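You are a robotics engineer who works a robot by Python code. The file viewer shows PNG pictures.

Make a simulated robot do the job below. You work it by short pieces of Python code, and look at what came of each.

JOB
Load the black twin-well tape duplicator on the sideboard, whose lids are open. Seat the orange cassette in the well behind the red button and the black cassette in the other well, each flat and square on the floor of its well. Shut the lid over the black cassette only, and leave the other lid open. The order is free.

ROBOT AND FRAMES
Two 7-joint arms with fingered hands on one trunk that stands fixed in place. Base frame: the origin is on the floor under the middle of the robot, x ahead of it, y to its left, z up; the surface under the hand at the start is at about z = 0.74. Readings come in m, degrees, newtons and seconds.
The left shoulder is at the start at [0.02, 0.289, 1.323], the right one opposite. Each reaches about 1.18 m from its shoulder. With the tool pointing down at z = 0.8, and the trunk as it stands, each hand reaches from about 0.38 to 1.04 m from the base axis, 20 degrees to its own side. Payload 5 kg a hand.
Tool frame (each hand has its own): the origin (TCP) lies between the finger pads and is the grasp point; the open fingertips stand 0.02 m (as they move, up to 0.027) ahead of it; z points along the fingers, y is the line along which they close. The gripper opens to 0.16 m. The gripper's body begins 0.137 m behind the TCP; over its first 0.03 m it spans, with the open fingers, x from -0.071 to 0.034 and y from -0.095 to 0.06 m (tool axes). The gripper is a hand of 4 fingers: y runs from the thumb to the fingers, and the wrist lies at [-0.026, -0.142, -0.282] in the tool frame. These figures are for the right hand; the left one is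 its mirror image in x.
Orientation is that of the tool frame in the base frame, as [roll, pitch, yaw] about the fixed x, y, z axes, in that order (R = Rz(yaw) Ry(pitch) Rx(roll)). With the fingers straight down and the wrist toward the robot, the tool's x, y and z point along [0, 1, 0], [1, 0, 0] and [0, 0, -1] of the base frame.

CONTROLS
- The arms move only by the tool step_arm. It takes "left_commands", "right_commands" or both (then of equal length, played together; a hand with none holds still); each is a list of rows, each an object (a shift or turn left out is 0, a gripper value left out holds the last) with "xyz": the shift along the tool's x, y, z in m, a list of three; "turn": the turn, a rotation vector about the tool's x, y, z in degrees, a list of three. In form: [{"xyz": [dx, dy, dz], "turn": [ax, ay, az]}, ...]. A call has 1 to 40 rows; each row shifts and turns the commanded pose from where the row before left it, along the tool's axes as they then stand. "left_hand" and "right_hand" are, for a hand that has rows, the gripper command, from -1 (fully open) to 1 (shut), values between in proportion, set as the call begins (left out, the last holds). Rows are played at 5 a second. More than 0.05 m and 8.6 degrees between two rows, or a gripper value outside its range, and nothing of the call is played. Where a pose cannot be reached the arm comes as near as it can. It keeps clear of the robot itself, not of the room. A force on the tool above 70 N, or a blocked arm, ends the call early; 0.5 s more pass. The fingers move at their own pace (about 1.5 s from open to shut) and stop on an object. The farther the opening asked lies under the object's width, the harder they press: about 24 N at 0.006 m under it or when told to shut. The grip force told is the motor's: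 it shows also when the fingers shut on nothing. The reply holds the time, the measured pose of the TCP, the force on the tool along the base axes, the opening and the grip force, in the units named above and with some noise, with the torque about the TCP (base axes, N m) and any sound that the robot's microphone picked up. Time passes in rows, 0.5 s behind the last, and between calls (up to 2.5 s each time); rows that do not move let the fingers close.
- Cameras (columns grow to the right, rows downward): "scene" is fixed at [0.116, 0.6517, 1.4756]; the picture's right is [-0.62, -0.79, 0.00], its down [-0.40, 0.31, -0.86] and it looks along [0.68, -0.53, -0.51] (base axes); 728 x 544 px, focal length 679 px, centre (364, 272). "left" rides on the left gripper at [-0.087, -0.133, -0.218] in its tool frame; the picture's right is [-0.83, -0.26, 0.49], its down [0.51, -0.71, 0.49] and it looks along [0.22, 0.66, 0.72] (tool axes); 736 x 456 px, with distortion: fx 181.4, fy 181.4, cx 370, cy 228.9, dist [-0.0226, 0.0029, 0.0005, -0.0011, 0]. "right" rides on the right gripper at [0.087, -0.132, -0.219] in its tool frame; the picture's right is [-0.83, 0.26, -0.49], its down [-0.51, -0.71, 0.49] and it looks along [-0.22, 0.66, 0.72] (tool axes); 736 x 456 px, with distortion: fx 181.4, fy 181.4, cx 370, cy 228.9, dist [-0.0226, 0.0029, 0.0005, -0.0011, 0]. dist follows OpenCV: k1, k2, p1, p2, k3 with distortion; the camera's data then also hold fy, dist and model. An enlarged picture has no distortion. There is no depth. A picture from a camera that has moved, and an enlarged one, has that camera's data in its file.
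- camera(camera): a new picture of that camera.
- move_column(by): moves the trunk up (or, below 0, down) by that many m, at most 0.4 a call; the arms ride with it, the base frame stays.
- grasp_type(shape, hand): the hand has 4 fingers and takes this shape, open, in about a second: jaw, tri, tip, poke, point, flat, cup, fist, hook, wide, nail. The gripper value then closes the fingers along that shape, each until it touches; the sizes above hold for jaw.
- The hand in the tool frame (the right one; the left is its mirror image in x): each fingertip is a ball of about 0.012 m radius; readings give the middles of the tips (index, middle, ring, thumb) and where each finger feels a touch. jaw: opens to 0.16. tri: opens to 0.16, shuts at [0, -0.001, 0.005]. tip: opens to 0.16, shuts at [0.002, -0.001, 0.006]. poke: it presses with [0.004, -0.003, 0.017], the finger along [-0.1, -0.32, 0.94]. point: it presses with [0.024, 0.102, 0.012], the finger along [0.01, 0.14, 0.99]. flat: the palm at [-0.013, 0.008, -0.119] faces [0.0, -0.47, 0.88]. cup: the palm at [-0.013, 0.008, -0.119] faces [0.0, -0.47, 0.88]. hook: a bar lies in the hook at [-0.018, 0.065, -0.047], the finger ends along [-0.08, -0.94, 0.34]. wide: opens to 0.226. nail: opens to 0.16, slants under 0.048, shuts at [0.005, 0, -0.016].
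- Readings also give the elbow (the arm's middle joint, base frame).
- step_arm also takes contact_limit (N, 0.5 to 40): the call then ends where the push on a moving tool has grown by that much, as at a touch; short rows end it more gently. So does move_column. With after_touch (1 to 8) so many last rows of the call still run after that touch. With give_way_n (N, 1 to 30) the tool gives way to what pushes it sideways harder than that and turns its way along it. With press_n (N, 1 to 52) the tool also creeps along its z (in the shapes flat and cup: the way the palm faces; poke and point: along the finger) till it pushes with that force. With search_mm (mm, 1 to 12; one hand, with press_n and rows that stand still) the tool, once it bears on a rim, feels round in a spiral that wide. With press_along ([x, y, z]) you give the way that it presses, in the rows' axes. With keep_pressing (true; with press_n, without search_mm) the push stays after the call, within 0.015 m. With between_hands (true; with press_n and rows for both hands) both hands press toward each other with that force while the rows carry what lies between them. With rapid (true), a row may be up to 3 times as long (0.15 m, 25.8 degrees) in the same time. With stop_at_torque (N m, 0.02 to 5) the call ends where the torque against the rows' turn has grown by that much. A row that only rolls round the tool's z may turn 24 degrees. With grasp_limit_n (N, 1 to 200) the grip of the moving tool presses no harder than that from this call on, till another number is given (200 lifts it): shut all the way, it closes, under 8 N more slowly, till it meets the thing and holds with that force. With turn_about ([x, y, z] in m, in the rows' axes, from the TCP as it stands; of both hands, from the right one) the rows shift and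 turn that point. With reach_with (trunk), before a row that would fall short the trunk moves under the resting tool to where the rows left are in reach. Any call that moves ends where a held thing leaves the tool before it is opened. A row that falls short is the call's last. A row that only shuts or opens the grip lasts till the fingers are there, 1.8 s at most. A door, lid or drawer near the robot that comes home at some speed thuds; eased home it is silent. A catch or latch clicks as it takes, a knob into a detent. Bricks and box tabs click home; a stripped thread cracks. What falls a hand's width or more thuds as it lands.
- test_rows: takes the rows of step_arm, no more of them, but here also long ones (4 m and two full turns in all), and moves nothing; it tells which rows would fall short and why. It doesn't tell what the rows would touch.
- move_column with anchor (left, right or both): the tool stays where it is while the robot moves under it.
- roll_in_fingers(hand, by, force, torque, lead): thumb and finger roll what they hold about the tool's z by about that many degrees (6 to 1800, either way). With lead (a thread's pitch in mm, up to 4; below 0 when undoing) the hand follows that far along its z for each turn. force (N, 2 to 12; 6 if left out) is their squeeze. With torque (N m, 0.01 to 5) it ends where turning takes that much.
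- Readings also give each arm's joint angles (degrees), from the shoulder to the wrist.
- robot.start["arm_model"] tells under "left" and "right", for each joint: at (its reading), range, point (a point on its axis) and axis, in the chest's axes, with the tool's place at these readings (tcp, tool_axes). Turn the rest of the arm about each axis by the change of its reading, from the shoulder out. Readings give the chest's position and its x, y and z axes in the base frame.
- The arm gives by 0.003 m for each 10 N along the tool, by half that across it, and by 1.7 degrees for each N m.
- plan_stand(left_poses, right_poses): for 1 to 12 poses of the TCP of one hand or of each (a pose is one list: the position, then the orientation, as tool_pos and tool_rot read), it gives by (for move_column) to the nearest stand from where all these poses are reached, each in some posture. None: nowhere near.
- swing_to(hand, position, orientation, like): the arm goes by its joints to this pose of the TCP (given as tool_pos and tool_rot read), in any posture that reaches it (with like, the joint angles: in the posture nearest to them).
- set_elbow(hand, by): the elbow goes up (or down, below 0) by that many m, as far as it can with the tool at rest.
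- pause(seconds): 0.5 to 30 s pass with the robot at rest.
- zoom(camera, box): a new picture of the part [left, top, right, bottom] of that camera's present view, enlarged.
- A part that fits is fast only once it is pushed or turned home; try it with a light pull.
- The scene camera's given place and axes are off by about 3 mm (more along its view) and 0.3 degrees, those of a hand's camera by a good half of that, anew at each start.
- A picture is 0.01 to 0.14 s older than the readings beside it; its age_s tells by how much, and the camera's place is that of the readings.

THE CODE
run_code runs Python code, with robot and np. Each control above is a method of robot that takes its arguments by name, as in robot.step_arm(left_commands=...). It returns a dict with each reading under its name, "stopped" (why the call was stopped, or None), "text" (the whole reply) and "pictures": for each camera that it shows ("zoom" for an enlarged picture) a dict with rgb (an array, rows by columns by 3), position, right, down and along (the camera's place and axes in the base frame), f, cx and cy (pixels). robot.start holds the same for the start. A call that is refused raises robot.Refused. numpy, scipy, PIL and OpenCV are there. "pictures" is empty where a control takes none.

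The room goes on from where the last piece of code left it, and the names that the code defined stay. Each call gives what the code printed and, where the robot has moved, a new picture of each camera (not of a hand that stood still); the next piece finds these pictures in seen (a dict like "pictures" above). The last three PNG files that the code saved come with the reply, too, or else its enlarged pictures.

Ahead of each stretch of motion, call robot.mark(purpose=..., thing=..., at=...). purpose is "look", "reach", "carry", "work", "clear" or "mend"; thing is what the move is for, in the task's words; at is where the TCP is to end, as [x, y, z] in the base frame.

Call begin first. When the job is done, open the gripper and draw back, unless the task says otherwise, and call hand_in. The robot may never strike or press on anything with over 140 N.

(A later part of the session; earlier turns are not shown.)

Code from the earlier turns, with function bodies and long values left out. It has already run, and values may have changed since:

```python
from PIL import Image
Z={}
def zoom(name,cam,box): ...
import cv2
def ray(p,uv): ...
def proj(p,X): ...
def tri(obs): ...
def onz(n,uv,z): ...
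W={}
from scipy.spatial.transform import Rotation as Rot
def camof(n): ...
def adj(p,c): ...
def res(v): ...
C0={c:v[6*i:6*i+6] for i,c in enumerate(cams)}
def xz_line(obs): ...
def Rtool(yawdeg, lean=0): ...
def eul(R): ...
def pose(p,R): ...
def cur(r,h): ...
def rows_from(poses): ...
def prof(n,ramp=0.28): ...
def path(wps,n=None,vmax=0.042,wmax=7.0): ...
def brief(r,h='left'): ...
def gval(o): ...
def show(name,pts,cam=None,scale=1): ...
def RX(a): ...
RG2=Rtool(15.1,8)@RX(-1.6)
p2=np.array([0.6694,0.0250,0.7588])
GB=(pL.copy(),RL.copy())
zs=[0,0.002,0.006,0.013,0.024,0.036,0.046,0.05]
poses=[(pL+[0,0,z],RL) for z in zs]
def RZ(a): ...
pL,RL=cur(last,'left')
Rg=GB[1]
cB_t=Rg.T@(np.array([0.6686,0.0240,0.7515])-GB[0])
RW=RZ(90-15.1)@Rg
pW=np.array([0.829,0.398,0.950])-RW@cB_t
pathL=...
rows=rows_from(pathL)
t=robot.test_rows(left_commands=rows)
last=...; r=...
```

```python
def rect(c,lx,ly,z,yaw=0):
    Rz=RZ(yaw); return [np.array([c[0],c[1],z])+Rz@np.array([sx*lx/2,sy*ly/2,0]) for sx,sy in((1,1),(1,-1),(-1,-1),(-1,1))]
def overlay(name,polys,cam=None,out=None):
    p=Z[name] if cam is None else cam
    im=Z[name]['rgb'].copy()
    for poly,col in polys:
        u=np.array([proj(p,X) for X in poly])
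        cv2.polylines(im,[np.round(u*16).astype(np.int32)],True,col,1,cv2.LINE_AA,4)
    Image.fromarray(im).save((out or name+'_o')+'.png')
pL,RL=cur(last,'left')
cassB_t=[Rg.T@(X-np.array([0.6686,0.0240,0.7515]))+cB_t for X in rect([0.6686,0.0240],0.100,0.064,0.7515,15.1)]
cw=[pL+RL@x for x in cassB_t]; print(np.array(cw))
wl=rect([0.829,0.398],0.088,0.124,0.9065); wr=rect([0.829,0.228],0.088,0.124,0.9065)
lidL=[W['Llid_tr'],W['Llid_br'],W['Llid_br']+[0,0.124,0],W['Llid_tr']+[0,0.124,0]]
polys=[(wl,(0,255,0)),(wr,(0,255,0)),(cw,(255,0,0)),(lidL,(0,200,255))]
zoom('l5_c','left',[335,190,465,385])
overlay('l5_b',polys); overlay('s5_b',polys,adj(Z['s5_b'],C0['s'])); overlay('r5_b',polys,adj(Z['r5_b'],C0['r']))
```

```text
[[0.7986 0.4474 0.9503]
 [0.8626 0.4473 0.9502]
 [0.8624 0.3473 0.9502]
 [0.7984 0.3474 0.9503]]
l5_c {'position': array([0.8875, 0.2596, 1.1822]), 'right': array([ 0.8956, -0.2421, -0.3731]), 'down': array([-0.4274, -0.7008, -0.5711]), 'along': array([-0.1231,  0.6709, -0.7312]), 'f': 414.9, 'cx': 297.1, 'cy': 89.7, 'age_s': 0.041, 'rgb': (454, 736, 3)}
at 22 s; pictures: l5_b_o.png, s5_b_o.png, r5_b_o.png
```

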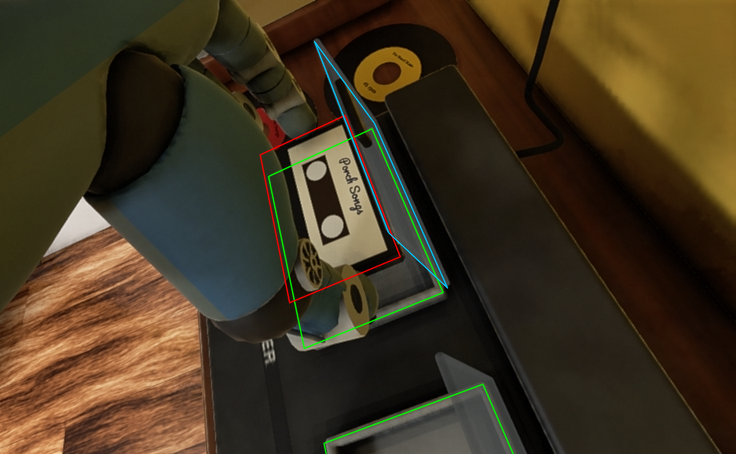

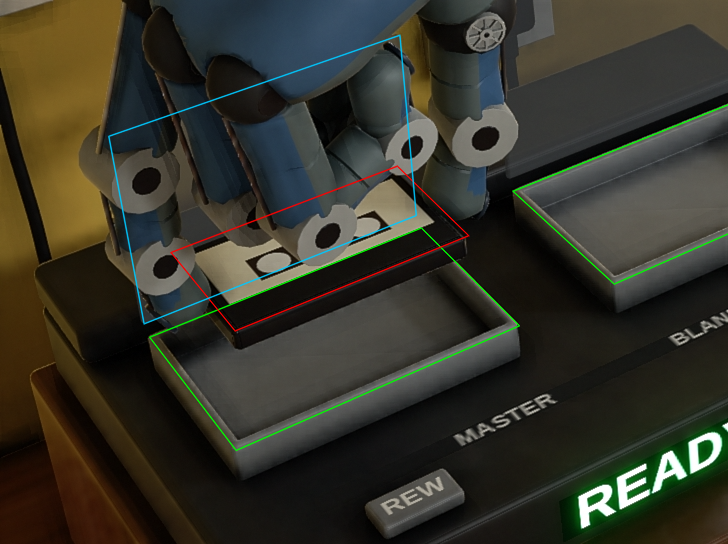

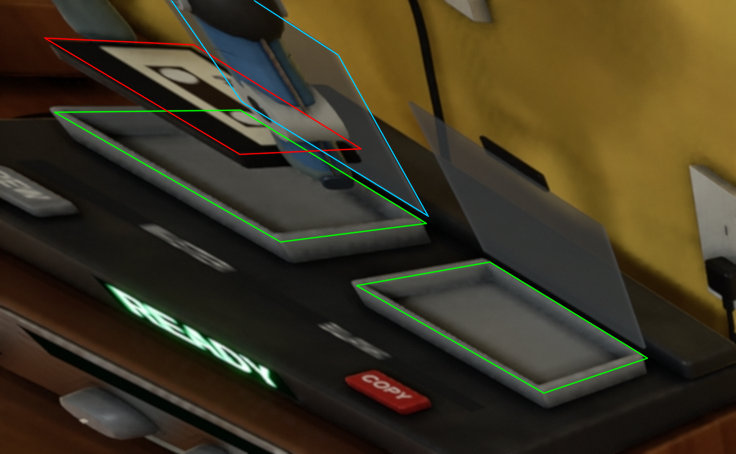

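```python
pL,RL=cur(last,'left')
pT=np.array([0.8293,0.3978,0.0])-RW@cB_t
zs=[0.9535,0.9485,0.9435,0.9385,0.934,0.9305,0.928,0.9265,0.925,0.9238,0.9226,0.9214,0.9202,0.919]
poses=[(pL,RL)]+[(np.array([*(pL[:2]+(pT[:2]-pL[:2])*min(1,(i+1)/3)),z]),RW) for i,z in enumerate(zs)]
rows=rows_from(poses)+[{'xyz':[float(a) for a in RW.T@np.array([0,0,0.0008])]}]
robot.mark(purpose="carry",thing="black cassette",at=[float(pT[0]),float(pT[1]),0.923])
r=robot.step_arm(left_commands=rows,contact_limit=2.0,after_touch=1)
last=r; brief(r)
pL,RL=cur(last,'left')
cw=[pL+RL@x for x in cassB_t]; print(np.array(cw))
zoom('l6_b','left',[330,205,450,345])
zoom('s6_b','scene',[100,300,270,430])
zoom('r6_b','right',[0,20,130,110])
```

```text
t 25.4 stopped: None
  left tool_pos [0.8286, 0.3963, 0.926]
  left tool_rot [178.8, 7.9, -179.7]
  left contact_force [0.2, 1.1, -0.1]
  left torque [-0.04, 0.01, -0.03]
  left opening 0.0943
  left gripper_force 9.8
  left fingertips [[0.0002, 0.0608, 0.0074], [0.0145, -0.0032, -0.0922], [0.0451, -0.007, -0.103], [-0.0004, -0.0598, 0.0049]]
  left joint angles [112.7, 4.8, 13.2, 69.2, 113.8, 59.8, -42.7]
  left elbow [0.4476, 0.3181, 1.466]
  | left_touch: [[0.0005, 0.0505, 0.0095], -, -, [0.0004, -0.0485, 0.0079]]
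  | left joints allow a turn about the tool's z of: [190.0, -40.0]
  | a touch in row 10; it went on from row 15
  | chest position: [0.0109, -0.0005, 1.3279]
[[0.7971 0.4465 0.9178]
 [0.8611 0.4464 0.9178]
 [0.8609 0.3464 0.918 ]
 [0.7969 0.3465 0.918 ]]
l6_b {'position': array([0.8852, 0.26  , 1.1519]), 'right': array([ 0.8941, -0.2435, -0.3758]), 'down': array([-0.4301, -0.7005, -0.5695]), 'along': array([-0.1246,  0.6709, -0.7311]), 'f': 581.7, 'cx': 302.1, 'cy': 77.1, 'age_s': 0.036, 'rgb': (454, 736, 3)}
s6_b {'position': array([0.116 , 0.6517, 1.4756]), 'right': array([-0.6187, -0.7856,  0.    ]), 'down': array([-0.3983,  0.3137, -0.8619]), 'along': array([ 0.6772, -0.5333, -0.507 ]), 'f': 2842.4, 'cx': 1113.0, 'cy': -117.2, 'age_s': 0.034, 'rgb': (544, 728, 3)}
r6_b {'position': array([ 0.4652, -0.2828,  1.3488]), 'right': array([ 0.2597, -0.8344,  0.4862]), 'down': array([-0.71  , -0.5062, -0.4896]), 'along': array([ 0.6546, -0.2181, -0.7239]), 'f': 869.2, 'cx': 1874.5, 'cy': 1045.7, 'age_s': 0.033, 'rgb': (454, 736, 3)}
at 25 s; pictures: scene, left, l6_b.png, s6_b.png, r6_b.png
```

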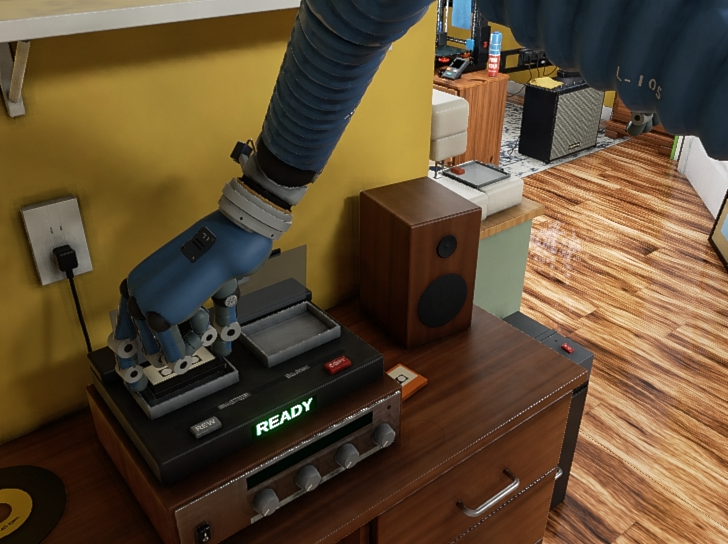

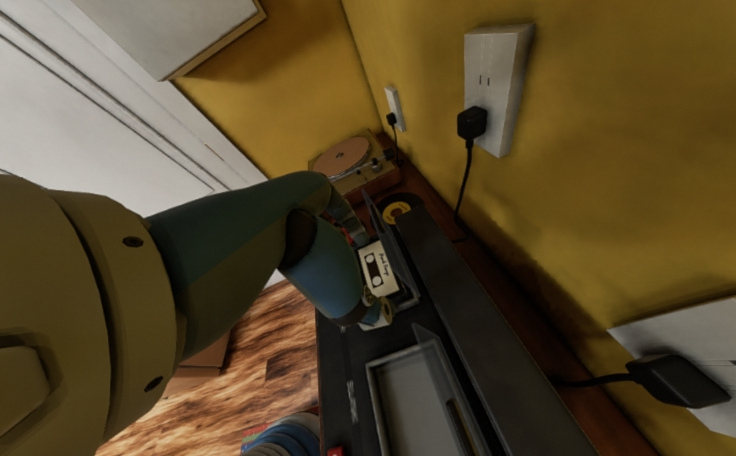

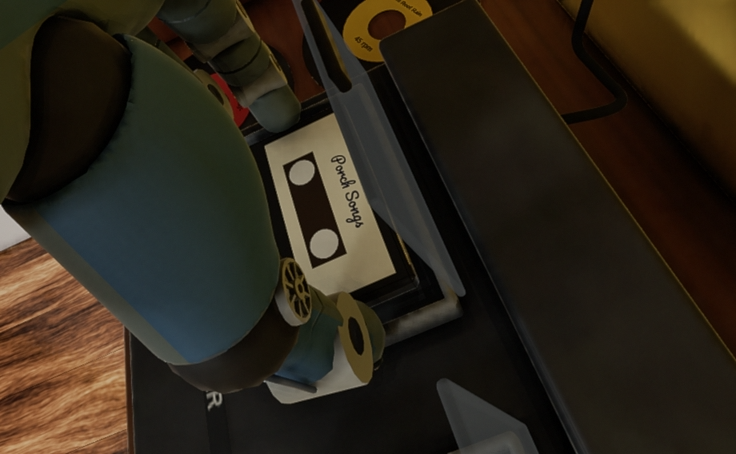

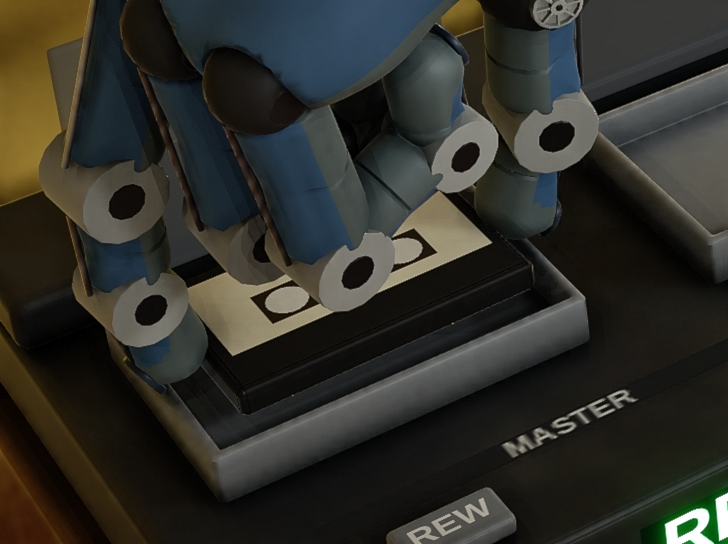

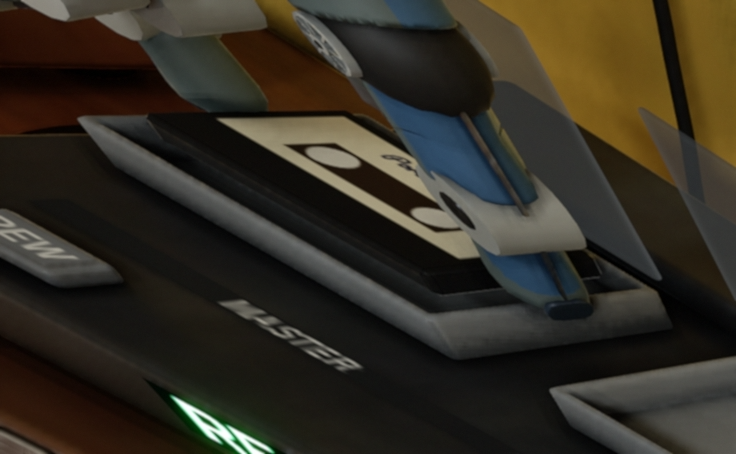

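```python
pL,RL=cur(last,'left')
robot.mark(purpose="clear",thing="black cassette",at=[float(a) for a in pL])
r=robot.step_arm(left_commands=[{}]*2,left_hand=gval(0.108))
last=r; brief(r)
zoom('l7_b','left',[330,205,450,345])
zoom('s7_b','scene',[100,300,270,430])
zoom('r7_b','right',[0,20,130,110])
```

```text
t 27.0 stopped: None
  left tool_pos [0.829, 0.3965, 0.9262]
  left tool_rot [178.7, 7.8, -179.6]
  left contact_force [0.3, -0.5, 0.5]
  left torque [0.02, -0.04, -0.02]
  left opening 0.1103
  left gripper_force 0.1
  left fingertips [[-0.0007, 0.0658, 0.0068], [0.0146, -0.0056, -0.0743], [0.0447, -0.0112, -0.0864], [-0.0003, -0.0677, 0.0047]]
  left joint angles [112.6, 4.8, 13.2, 69.1, 113.8, 59.8, -42.7]
  left elbow [0.4453, 0.3204, 1.4681]
  | left joints allow a turn about the tool's z of: [190.0, -40.0]
  | chest position: [0.0109, -0.0005, 1.3279]
l7_b {'position': array([0.8857, 0.2599, 1.1519]), 'right': array([ 0.8942, -0.2429, -0.376 ]), 'down': array([-0.4299, -0.7001, -0.5702]), 'along': array([-0.1247,  0.6716, -0.7304]), 'f': 581.7, 'cx': 302.1, 'cy': 77.1, 'age_s': 0.042, 'rgb': (454, 736, 3)}
s7_b {'position': array([0.116 , 0.6517, 1.4756]), 'right': array([-0.6187, -0.7856,  0.    ]), 'down': array([-0.3983,  0.3137, -0.8619]), 'along': array([ 0.6772, -0.5333, -0.507 ]), 'f': 2842.4, 'cx': 1113.0, 'cy': -117.2, 'age_s': 0.041, 'rgb': (544, 728, 3)}
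r7_b {'position': array([ 0.4652, -0.2827,  1.3488]), 'right': array([ 0.2598, -0.8344,  0.4861]), 'down': array([-0.71  , -0.5062, -0.4896]), 'along': array([ 0.6546, -0.218 , -0.7239]), 'f': 869.2, 'cx': 1874.5, 'cy': 1045.7, 'age_s': 0.04, 'rgb': (454, 736, 3)}
at 27 s; pictures: scene, left, l7_b.png, s7_b.png, r7_b.png
```

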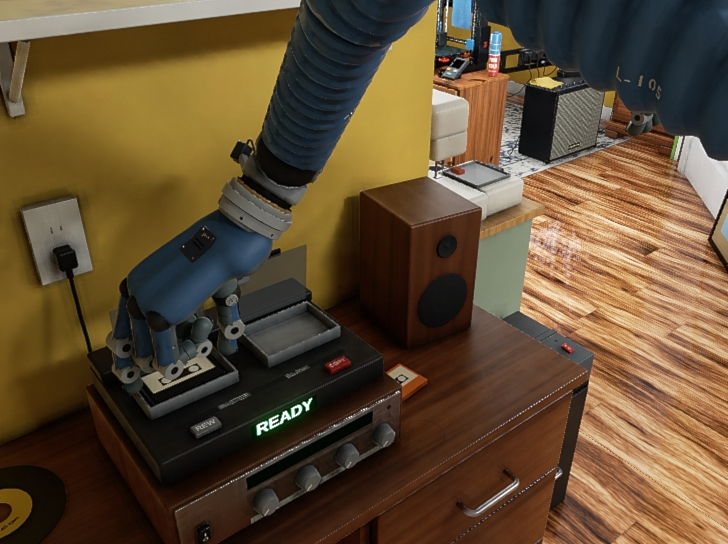

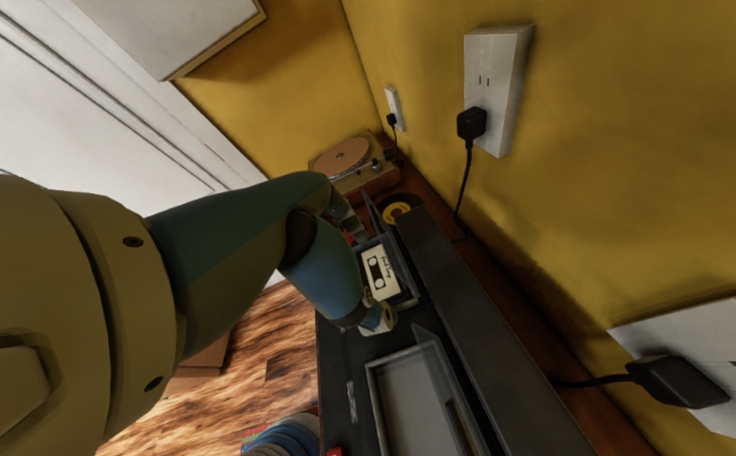

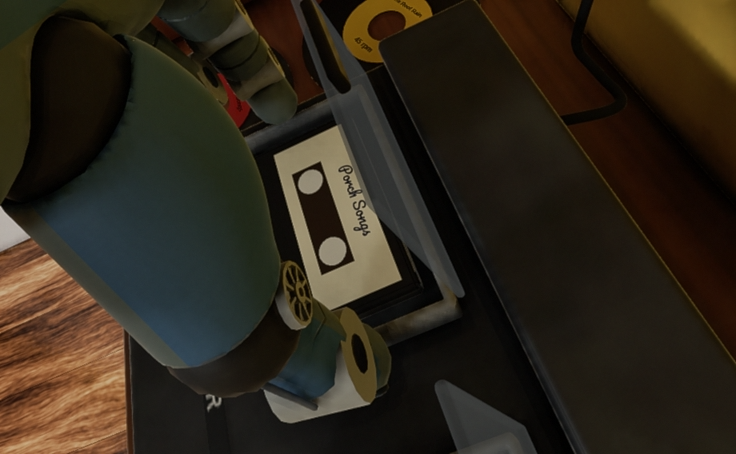

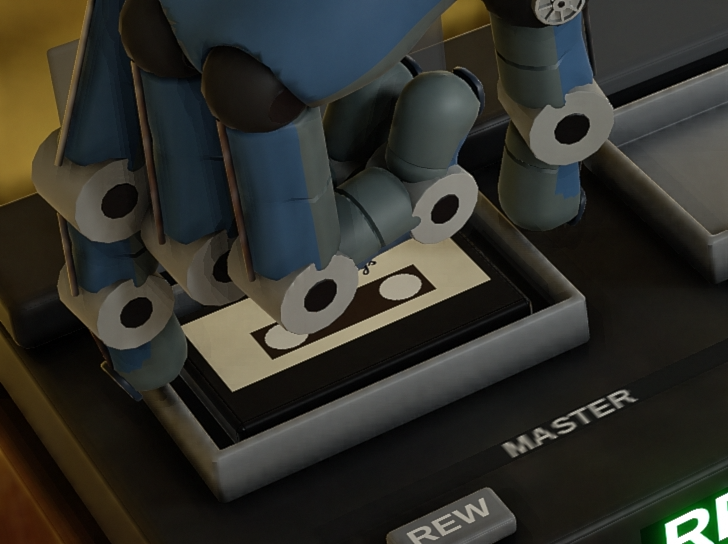

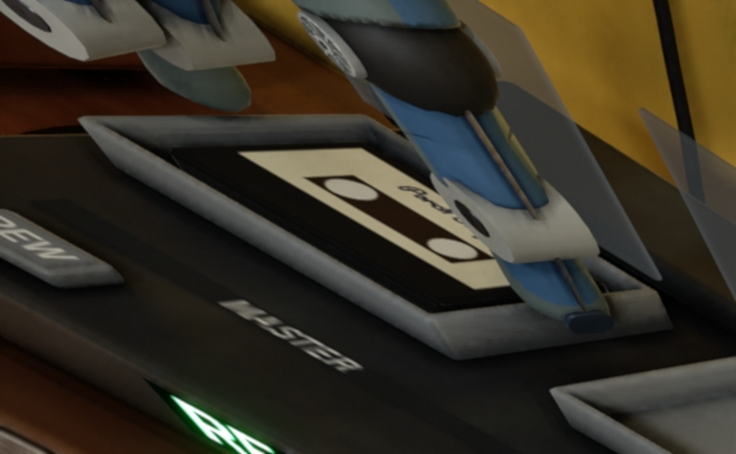

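```python
def S(n): return adj(Z[n],C0['s'])
def Rr(n): return adj(Z[n],C0['r'])
a,e=tri([('l7_b',(274,154)),(S('s7_b'),(231,392))]);print('label FL',a,e)
b,e=tri([('l7_b',(332,251)),(S('s7_b'),(400,287))]);print('hub R',b,e)
print('label front edge',onz(S('s7_b'),(231,392),a[2]),onz(S('s7_b'),(491,281),a[2]))
print('label l cam',[onz('l7_b',uv,a[2]) for uv in [(274,154),(340,125),(402,278)]])
# knuckles in the tool frame
for nm,o in {'midPIP':[('l3_b',(215,90)),(Rr('r3_b'),(319,163))],'thumbIP':[('l3_b',(354,338)),(Rr('r3_b'),(250,374))]}.items():
    X,e=tri(o); print(nm,GB[1].T@(X-GB[0]),e)
pL,RL=cur(last,'left')
def ontoolx(cam,uv,x):
    o,d=ray(cam,uv); o=RL.T@(o-pL); d=RL.T@d; return o+d*(x-o[0])/d[0]
print('ringPIP',ontoolx(S('s7_b'),(321,294),0.063),'ringDIP',ontoolx(S('s7_b'),(445,208),0.060),'midPIP',ontoolx(S('s7_b'),(222,268),0.032))
print('idxDIP',ontoolx(S('s7_b'),(136,312),0.013),'idxPIP',ontoolx(S('s7_b'),(120,200),0.008),'thIP',ontoolx(S('s7_b'),(572,129),0.016))
print('lid br',tri([('l7_b',(463,294)),(S('s_wL'),(425,216))]))
print('lid tr',onz('l7_b',(378,226),1.0087), 'tab',onz('l7_b',(343,90),1.015))
```

```text
label FL [0.815  0.4438 0.9055] [np.float64(0.9), np.float64(0.9)]
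hub R [0.8299 0.3799 0.9054] [np.float64(0.6), np.float64(0.6)]
label front edge [0.8141 0.4433 0.9055] [0.814  0.3551 0.9055]
label l cam [array([0.8154, 0.4447, 0.9055]), array([0.8544, 0.4437, 0.9055]), array([0.856 , 0.3563, 0.9055])]
midPIP [ 0.0024  0.0358 -0.0526] [np.float64(0.9), np.float64(0.9)]
thumbIP [-0.019  -0.0764 -0.0365] [np.float64(0.3), np.float64(0.3)]
ringPIP [ 0.063   0.0348 -0.0529] ringDIP [ 0.06   -0.0059 -0.0638] midPIP [ 0.032   0.0508 -0.0462]
idxDIP [ 0.013   0.0705 -0.0233] idxPIP [ 0.008   0.0693 -0.0629] thIP [ 0.016  -0.0727 -0.0316]
lid br (array([0.8765, 0.3374, 0.9123]), [np.float64(1.2), np.float64(1.2)])
lid tr [0.8674 0.3312 1.0087] tab [0.873  0.3736 1.015 ]
at 27 s; pictures: none, as the robot has not moved
```

```python
pL,RL=cur(last,'left')
RLid=Rtool(90,22)@RX(-1.3)
p1=np.array([0.832,0.398,1.025])
pa=path([(pL,RL),([0.828,0.397,0.965],Rtool(90,12)@RX(-1.3)),(p1,RLid)],vmax=0.028)
pb=path([(p1,RLid),([0.850,0.398,1.044],RLid),([0.885,0.398,1.044],RLid),([0.899,0.398,1.028],RLid),([0.900,0.398,1.010],RLid)],vmax=0.02)
ra,rb=rows_from(pa),rows_from(pb); print(len(ra),len(rb))
t=robot.test_rows(left_commands=ra+rb); print(t['text'])
if 'every row is in reach' in t['text']:
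    robot.mark(purpose="clear",thing="black cassette",at=[float(a) for a in p1])
    r=robot.step_arm(left_commands=ra); brief(r)
    if r['stopped'] is None:
        robot.mark(purpose="reach",thing="lid over the black cassette",at=[0.900,0.398,1.010])
        r=robot.step_arm(left_commands=rb,left_hand=gval(0.06))
    last=r; brief(r)
    zoom('l8_b','left',[310,190,470,370])
    zoom('s8_b','scene',[70,200,290,430])
```

```text
5 7
every row is in reach
left fingertips at the last pose, as now bent (base frame): [[0.902, 0.465, 1.005], [0.858, 0.391, 1.073], [0.825, 0.386, 1.074], [0.902, 0.331, 1.005]]
t 28.6 stopped: None
  left tool_pos [0.8308, 0.4001, 1.0246]
  left tool_rot [179.0, 22.1, 179.8]
  left contact_force [-0.2, -0.5, -0.4]
  left torque [0.02, 0.01, 0.02]
  left opening 0.1103
  left gripper_force 0.2
  left fingertips [[-0.0007, 0.0658, 0.0068], [0.0146, -0.0056, -0.0743], [0.0447, -0.0112, -0.0864], [-0.0003, -0.0677, 0.0047]]
  left joint angles [126.6, 3.3, 8.5, 86.6, 104.8, 49.0, -24.0]
  left elbow [0.3996, 0.3103, 1.5628]
  | left joints allow a turn about the tool's z of: [120.0, -260.0]
  | chest position: [0.0105, -0.0005, 1.3279]
t 30.3 stopped: None
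  left tool_pos [0.8999, 0.3993, 1.0109]
  left tool_rot [178.8, 22.2, 179.9]
  left contact_force [1.8, -0.2, -0.8]
  left torque [0.02, -0.05, 0.02]
  left opening 0.0592
  left gripper_force 0.1
  left fingertips [[-0.0013, 0.0417, 0.0057], [0.0159, -0.006, -0.074], [0.0447, -0.0112, -0.0864], [-0.0002, -0.0435, 0.0046]]
  left joint angles [118.1, 3.6, 10.7, 70.2, 108.7, 52.8, -33.3]
  left elbow [0.43, 0.3117, 1.5055]
  | left joints allow a turn about the tool's z of: [190.0, -50.0]
  | chest position: [0.011, -0.0005, 1.3278]
l8_b {'position': array([0.8987, 0.2626, 1.2433]), 'right': array([ 0.9585, -0.2483, -0.1404]), 'down': array([-0.2778, -0.7003, -0.6576]), 'along': array([ 0.065 ,  0.6693, -0.7401]), 'f': 450.2, 'cx': 316.4, 'cy': 97.4, 'age_s': 0.022, 'rgb': (454, 736, 3)}
s8_b {'position': array([0.116 , 0.6517, 1.4756]), 'right': array([-0.6187, -0.7856,  0.    ]), 'down': array([-0.3983,  0.3137, -0.8619]), 'along': array([ 0.6772, -0.5333, -0.507 ]), 'f': 1606.6, 'cx': 799.2, 'cy': 170.3, 'age_s': 0.021, 'rgb': (544, 728, 3)}
at 30 s; pictures: scene, left, l8_b.png, s8_b.png
```

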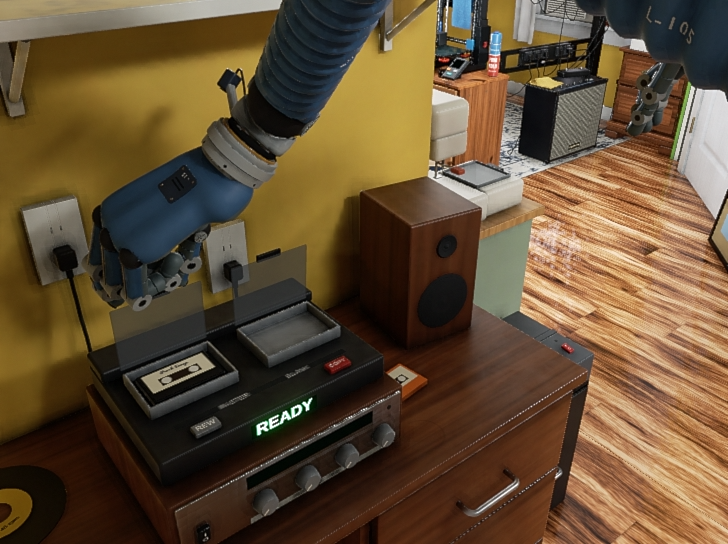

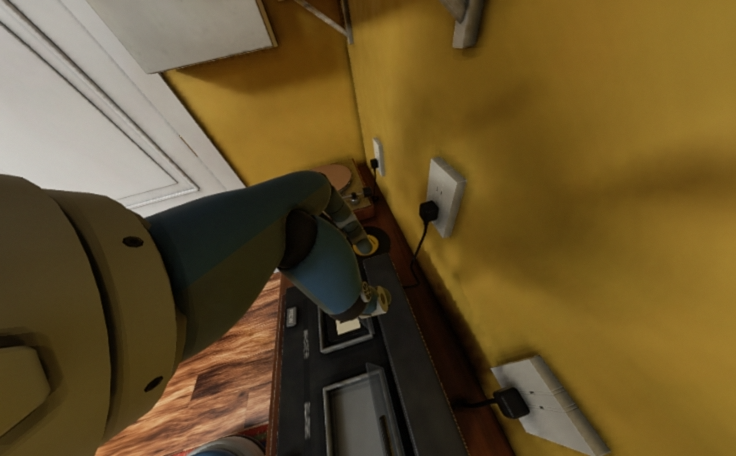

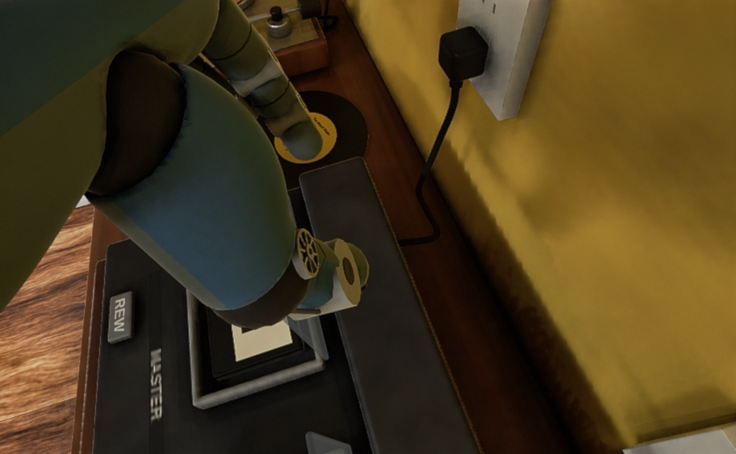

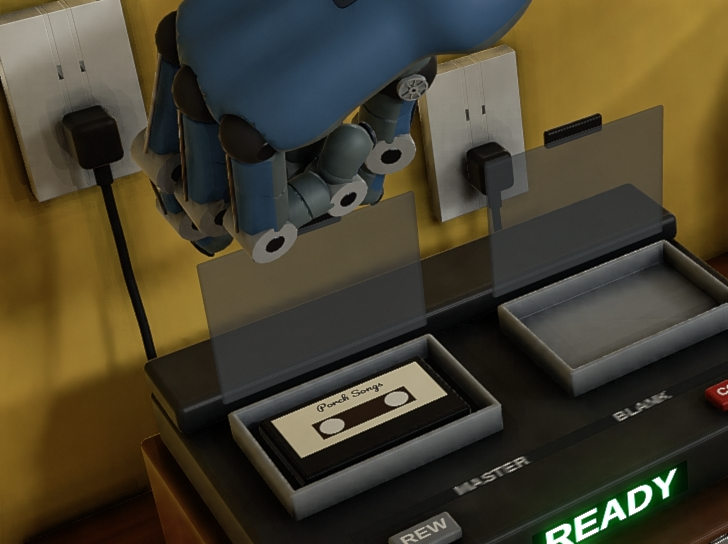

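```python
pL,RL=cur(last,'left')
RLid=Rtool(90,22)@RX(-0.8)
midL=np.array([-0.0007,-0.001,0.0052]); H=np.array([0.877,0.398,0.908])
def lidpose(a,r_=0.093,off=0.0135):
    a=np.radians(a); c=H+r_*np.array([-np.cos(a),0,np.sin(a)])+off*np.array([np.sin(a),0,np.cos(a)])
    return (c-RLid@midL,RLid)
poses=[(pL,RL),((pL+lidpose(92)[0])/2,RLid)]+[lidpose(a) for a in np.arange(92,49,-3)]
print(np.array([p for p,_ in poses]))
robot.mark(purpose="work",thing="lid over the black cassette",at=[float(a) for a in poses[-1][0]])
r=robot.step_arm(left_commands=rows_from(poses),contact_limit=7)
last=r; brief(r)
zoom('l9_b','left',[310,190,470,370])
zoom('s9_b','scene',[70,230,290,440])
zoom('r9_b','right',[0,0,170,120])
```

```text
[[0.8999 0.3993 1.0109]
 [0.8955 0.3991 1.008 ]
 [0.8911 0.3989 1.005 ]
 [0.8863 0.3989 1.0058]
 [0.8814 0.3989 1.0063]
 [0.8765 0.3989 1.0065]
 [0.8715 0.3989 1.0065]
 [0.8666 0.3989 1.0062]
 [0.8617 0.3989 1.0057]
 [0.8569 0.3989 1.0049]
 [0.8521 0.3989 1.0039]
 [0.8473 0.3989 1.0026]
 [0.8427 0.3989 1.001 ]
 [0.8381 0.3989 0.9992]
 [0.8336 0.3989 0.9972]
 [0.8292 0.3989 0.995 ]
 [0.825  0.3989 0.9925]]
t 34.0 stopped: None
  left tool_pos [0.8253, 0.3977, 0.9909]
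  left tool_rot [179.4, 22.1, -179.9]
  left contact_force [-0.2, 0.3, -0.7]
  left torque [0.0, -0.02, -0.03]
  left opening 0.0592
  left gripper_force 0.0
  left fingertips [[-0.0013, 0.0417, 0.0057], [0.0159, -0.006, -0.074], [0.0447, -0.0112, -0.0864], [-0.0002, -0.0435, 0.0046]]
  left joint angles [124.0, 2.3, 7.3, 86.7, 103.9, 47.1, -20.9]
  left elbow [0.4083, 0.3038, 1.5459]
  | left joints allow a turn about the tool's z of: [120.0, -260.0]
  | chest position: [0.0104, -0.0007, 1.3281]
l9_b {'position': array([0.8243, 0.2615, 1.226 ]), 'right': array([ 0.9571, -0.2525, -0.1421]), 'down': array([-0.2824, -0.7038, -0.6519]), 'along': array([ 0.0645,  0.6641, -0.7449]), 'f': 450.2, 'cx': 316.4, 'cy': 97.4, 'age_s': 0.024, 'rgb': (454, 736, 3)}
s9_b {'position': array([0.116 , 0.6517, 1.4756]), 'right': array([-0.6187, -0.7856,  0.    ]), 'down': array([-0.3983,  0.3137, -0.8619]), 'along': array([ 0.6772, -0.5333, -0.507 ]), 'f': 1759.6, 'cx': 840.6, 'cy': 108.8, 'age_s': 0.023, 'rgb': (544, 728, 3)}
r9_b {'position': array([ 0.4652, -0.2829,  1.3488]), 'right': array([ 0.2598, -0.8344,  0.4862]), 'down': array([-0.7101, -0.5062, -0.4895]), 'along': array([ 0.6545, -0.2181, -0.724 ]), 'f': 649.1, 'cx': 1399.9, 'cy': 855.7, 'age_s': 0.021, 'rgb': (454, 736, 3)}
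at 34 s; pictures: scene, left, l9_b.png, s9_b.png, r9_b.png
```

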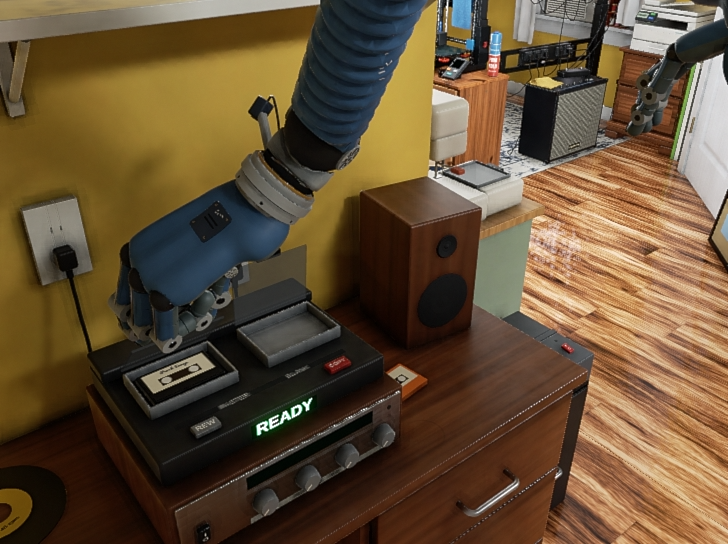

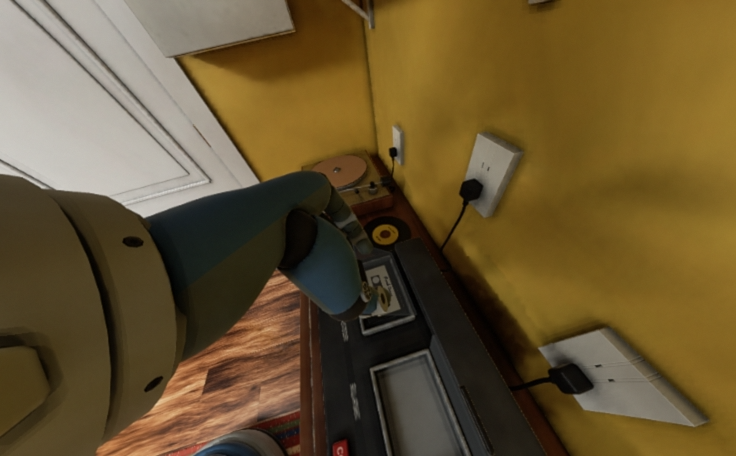

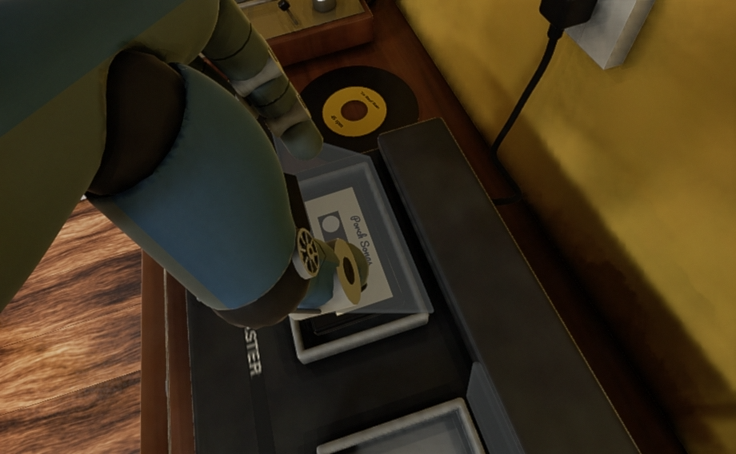

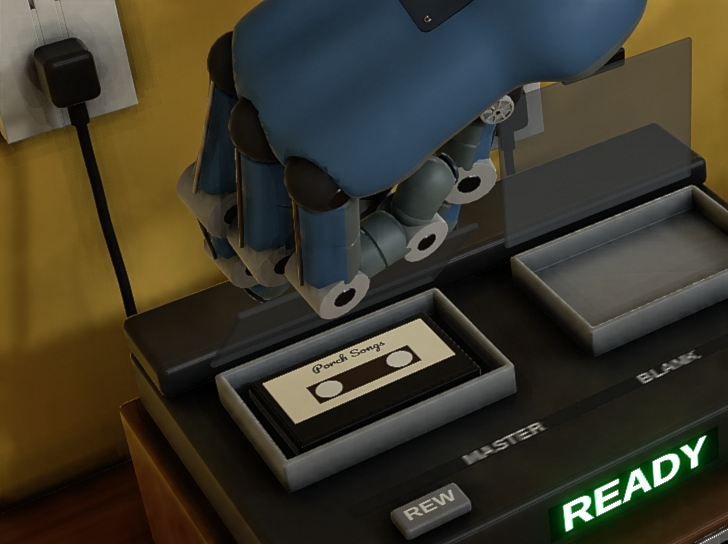

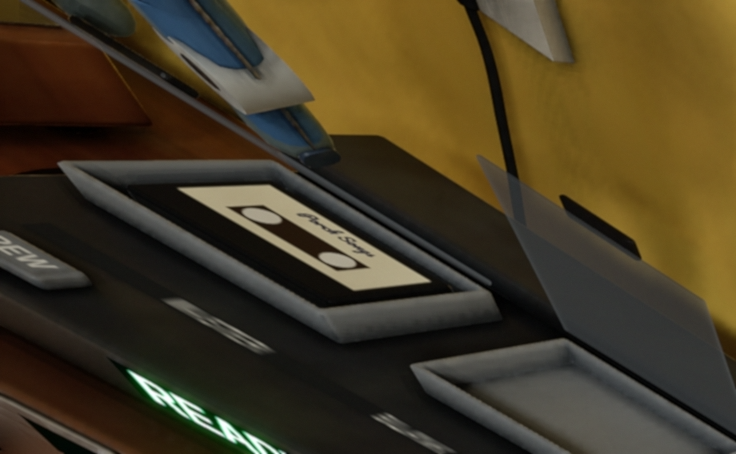

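```python
pL,RL=cur(last,'left')
angs=list(np.arange(47,7,-3))+[5.5,3.8,2.5,1.5,0.7,0,-0.7,-1.4,-2.1,-2.8]
poses=[(pL,RL)]+[lidpose(a,r_=0.091+0.002*max(0,a)/50) for a in angs]
print(np.array([p for p,_ in poses])[-10:])
robot.mark(purpose="work",thing="lid over the black cassette",at=[float(a) for a in lidpose(0,0.091)[0]])
r=robot.step_arm(left_commands=rows_from(poses),contact_limit=4)
last=r; brief(r)
zoom('l10_b','left',[310,190,470,370])
zoom('s10_b','scene',[90,290,280,440])
zoom('r10_b','right',[0,20,130,110])
```

```text
[[0.7849 0.3989 0.9348]
 [0.7843 0.3989 0.9321]
 [0.784  0.3989 0.93  ]
 [0.7837 0.3989 0.9285]
 [0.7835 0.3989 0.9272]
 [0.7834 0.3989 0.9261]
 [0.7832 0.3989 0.925 ]
 [0.7831 0.3989 0.9238]
 [0.783  0.3989 0.9227]
 [0.7828 0.3989 0.9216]]
t 38.1 stopped: stopped in row 18 (left hand): the force on the tool changed by as much as was asked; the commanded pose now lies on the row's line, as far along as the tool got
  left tool_pos [0.7817, 0.3988, 0.9356]
  left tool_rot [179.5, 21.8, -179.8]
  left contact_force [-0.5, -1.0, 0.9]
  left torque [-0.08, -0.04, -0.02]
  left opening 0.0597
  left gripper_force 0.1
  left fingertips [[-0.0013, 0.0417, 0.0057], [0.0159, -0.006, -0.074], [0.0447, -0.0112, -0.0864], [-0.0002, -0.0435, 0.0046]]
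  left joint angles [121.8, 0.5, 4.8, 93.2, 97.4, 42.8, -9.5]
  left elbow [0.4189, 0.2885, 1.5288]
  | left_touch: [-, -, -, [0.0088, -0.0478, 0.0203]]
  | left joints allow a turn about the tool's z of: [320.0, -260.0]
  | chest position: [0.0106, -0.0018, 1.3293]
  | heard: thud
  | stopped in row 18 (left hand): the force on the tool changed by as much as was asked; the commanded pose now lies on the row's line, as far along as the tool got
l10_b {'position': array([0.7841, 0.2651, 1.1694]), 'right': array([ 0.9571, -0.2518, -0.1437]), 'down': array([-0.2832, -0.7053, -0.65  ]), 'along': array([ 0.0624,  0.6627, -0.7462]), 'f': 450.2, 'cx': 316.4, 'cy': 97.4, 'age_s': 0.047, 'rgb': (454, 736, 3)}
s10_b {'position': array([0.116 , 0.6517, 1.4756]), 'right': array([-0.6187, -0.7856,  0.    ]), 'down': array([-0.3983,  0.3137, -0.8619]), 'along': array([ 0.6772, -0.5333, -0.507 ]), 'f': 2463.4, 'cx': 1013.2, 'cy': -65.3, 'age_s': 0.046, 'rgb': (544, 728, 3)}
r10_b {'position': array([ 0.4654, -0.283 ,  1.3487]), 'right': array([ 0.2598, -0.8346,  0.4858]), 'down': array([-0.7101, -0.506 , -0.4896]), 'along': array([ 0.6544, -0.2178, -0.7241]), 'f': 869.2, 'cx': 1874.5, 'cy': 1045.7, 'age_s': 0.044, 'rgb': (454, 736, 3)}
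at 38 s; pictures: scene, left, l10_b.png, s10_b.png, r10_b.png
```

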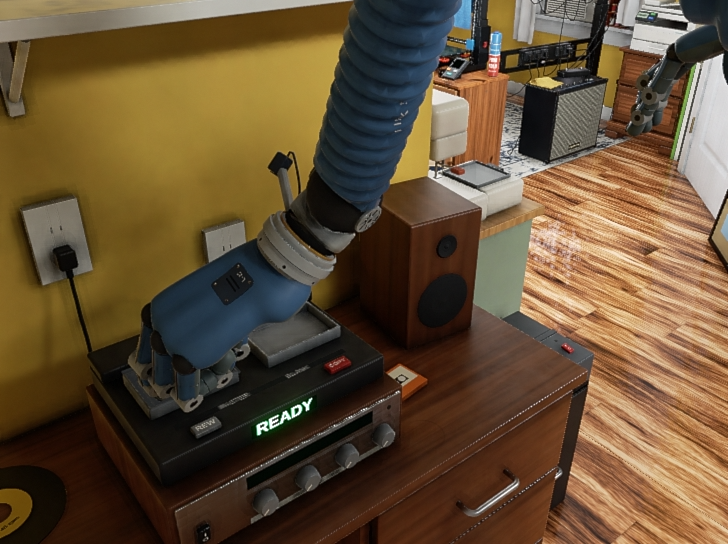

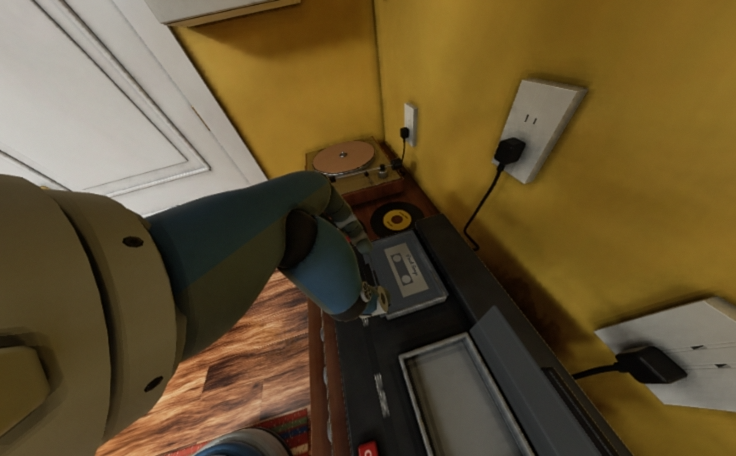

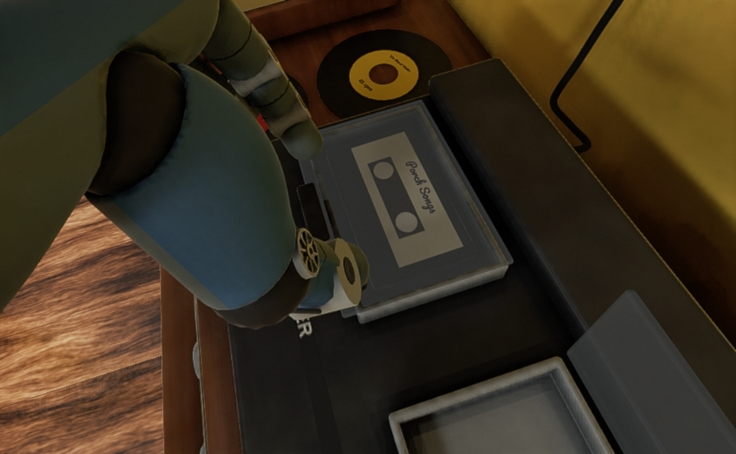

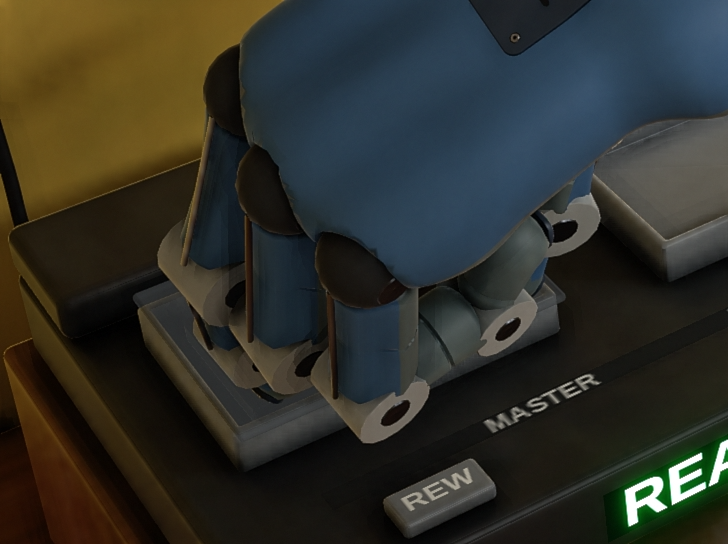

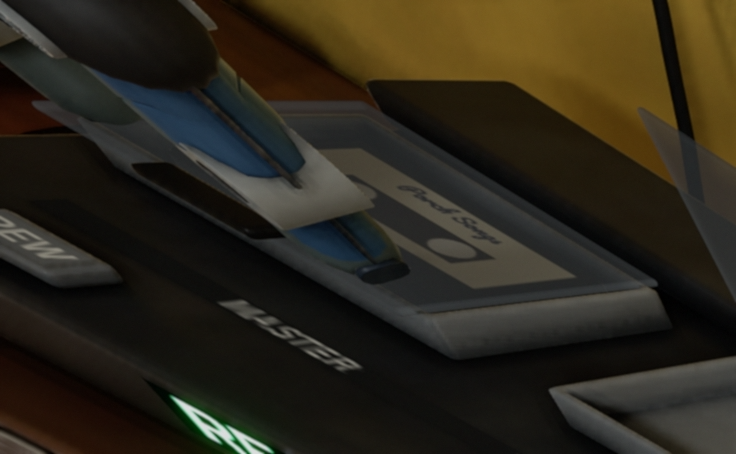

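```python
print('lid corner FR',tri([('l10_b',(342,316)),(S('s10_b'),(564,297))]))
print('lid corner BR',tri([('l10_b',(513,262)),(Rr('r10_b'),(657,287))]))
pL,RL=cur(last,'left')
RO=Rtool(98,27)@RX(-1.0)
pO=np.array([0.777,0.040,0.812])
pa=path([(pL,RL),([0.778,0.385,0.975],Rtool(90,22)),([0.768,0.22,0.985],Rtool(93,25)),([0.768,0.06,0.96],Rtool(97,27)@RX(-1.0)),([0.774,0.040,0.89],RO),(pO,RO)],vmax=0.04)
ra=rows_from(pa); print(len(ra)); print(np.array([p for p,_ in pa]))
extra=rows_from([(pO,RO),(np.array([0.777,0.04,0.77]),RO),(np.array([0.781,0.018,0.77]),RO),(np.array([0.781,0.04,0.756]),RO)])
t=robot.test_rows(left_commands=ra+extra); print(t['text'])
if 'every row is in reach' in t['text']:
    robot.mark(purpose="reach",thing="orange cassette",at=[float(a) for a in pO])
    r=robot.step_arm(left_commands=ra,left_hand=gval(0.108))
    last=r; brief(r)
    zoom('l11_b','left',[320,195,460,345])
    zoom('s11_b','scene',[100,230,500,450])
    zoom('r11_b','right',[130,140,260,250])
```

```text
lid corner FR (array([0.7785, 0.3379, 0.9114]), [np.float64(1.1), np.float64(1.1)])
lid corner BR (array([0.876 , 0.3392, 0.9092]), [np.float64(1.9), np.float64(1.9)])
18
[[0.7817 0.3988 0.9356]
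 [0.7815 0.3983 0.9382]
 [0.7806 0.396  0.9498]
 [0.7787 0.3888 0.9713]
 [0.7749 0.3588 0.9795]
 [0.772  0.3213 0.9824]
 [0.7697 0.2827 0.9841]
 [0.7683 0.2439 0.9849]
 [0.768  0.2052 0.9848]
 [0.768  0.1665 0.9826]
 [0.768  0.1279 0.9784]
 [0.768  0.0898 0.9714]
 [0.7683 0.0557 0.955 ]
 [0.7717 0.0433 0.9186]
 [0.7745 0.04   0.8812]
 [0.776  0.04   0.8491]
 [0.7767 0.04   0.8264]
 [0.777  0.04   0.8146]
 [0.777  0.04   0.812 ]]
every row is in reach
left fingertips at the last pose, as now bent (base frame): [[0.781, 0.085, 0.748], [0.737, 0.028, 0.811], [0.706, 0.019, 0.809], [0.792, -0.001, 0.747]]
t 43.0 stopped: None
  left tool_pos [0.7789, 0.0421, 0.8092]
  left tool_rot [178.5, 27.2, -172.1]
  left contact_force [0.3, 0.3, -0.9]
  left torque [-0.03, 0.01, -0.01]
  left opening 0.1074
  left gripper_force 0.1
  left fingertips [[0.0004, 0.0659, 0.006], [0.0159, -0.006, -0.074], [0.0447, -0.0112, -0.0864], [0.0003, -0.0676, 0.0052]]
  left joint angles [89.0, -16.0, 39.9, 54.2, 88.1, 83.5, 0.8]
  left elbow [0.4426, 0.1438, 1.289]
  | left joints allow a turn about the tool's z of: [180.0, -170.0]
  | chest position: [0.0104, -0.0031, 1.3295]
l11_b {'position': array([ 0.7776, -0.0978,  1.0389]), 'right': array([ 0.992 , -0.1121, -0.0573]), 'down': array([-0.1209, -0.7208, -0.6825]), 'along': array([ 0.0351,  0.6841, -0.7286]), 'f': 542.6, 'cx': 306.5, 'cy': 102.1, 'age_s': 0.04, 'rgb': (454, 736, 3)}
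s11_b {'position': array([0.116 , 0.6517, 1.4756]), 'right': array([-0.6187, -0.7856,  0.    ]), 'down': array([-0.3983,  0.3137, -0.8619]), 'along': array([ 0.6772, -0.5333, -0.507 ]), 'f': 1236.3, 'cx': 480.5, 'cy': 148.2, 'age_s': 0.039, 'rgb': (544, 728, 3)}
r11_b {'position': array([ 0.465 , -0.2835,  1.3482]), 'right': array([ 0.2597, -0.8338,  0.4873]), 'down': array([-0.7092, -0.5071, -0.4898]), 'along': array([ 0.6554, -0.2184, -0.723 ]), 'f': 725.4, 'cx': 1084.2, 'cy': 368.2, 'age_s': 0.038, 'rgb': (454, 736, 3)}
at 43 s; pictures: scene, left, l11_b.png, s11_b.png, r11_b.png
```

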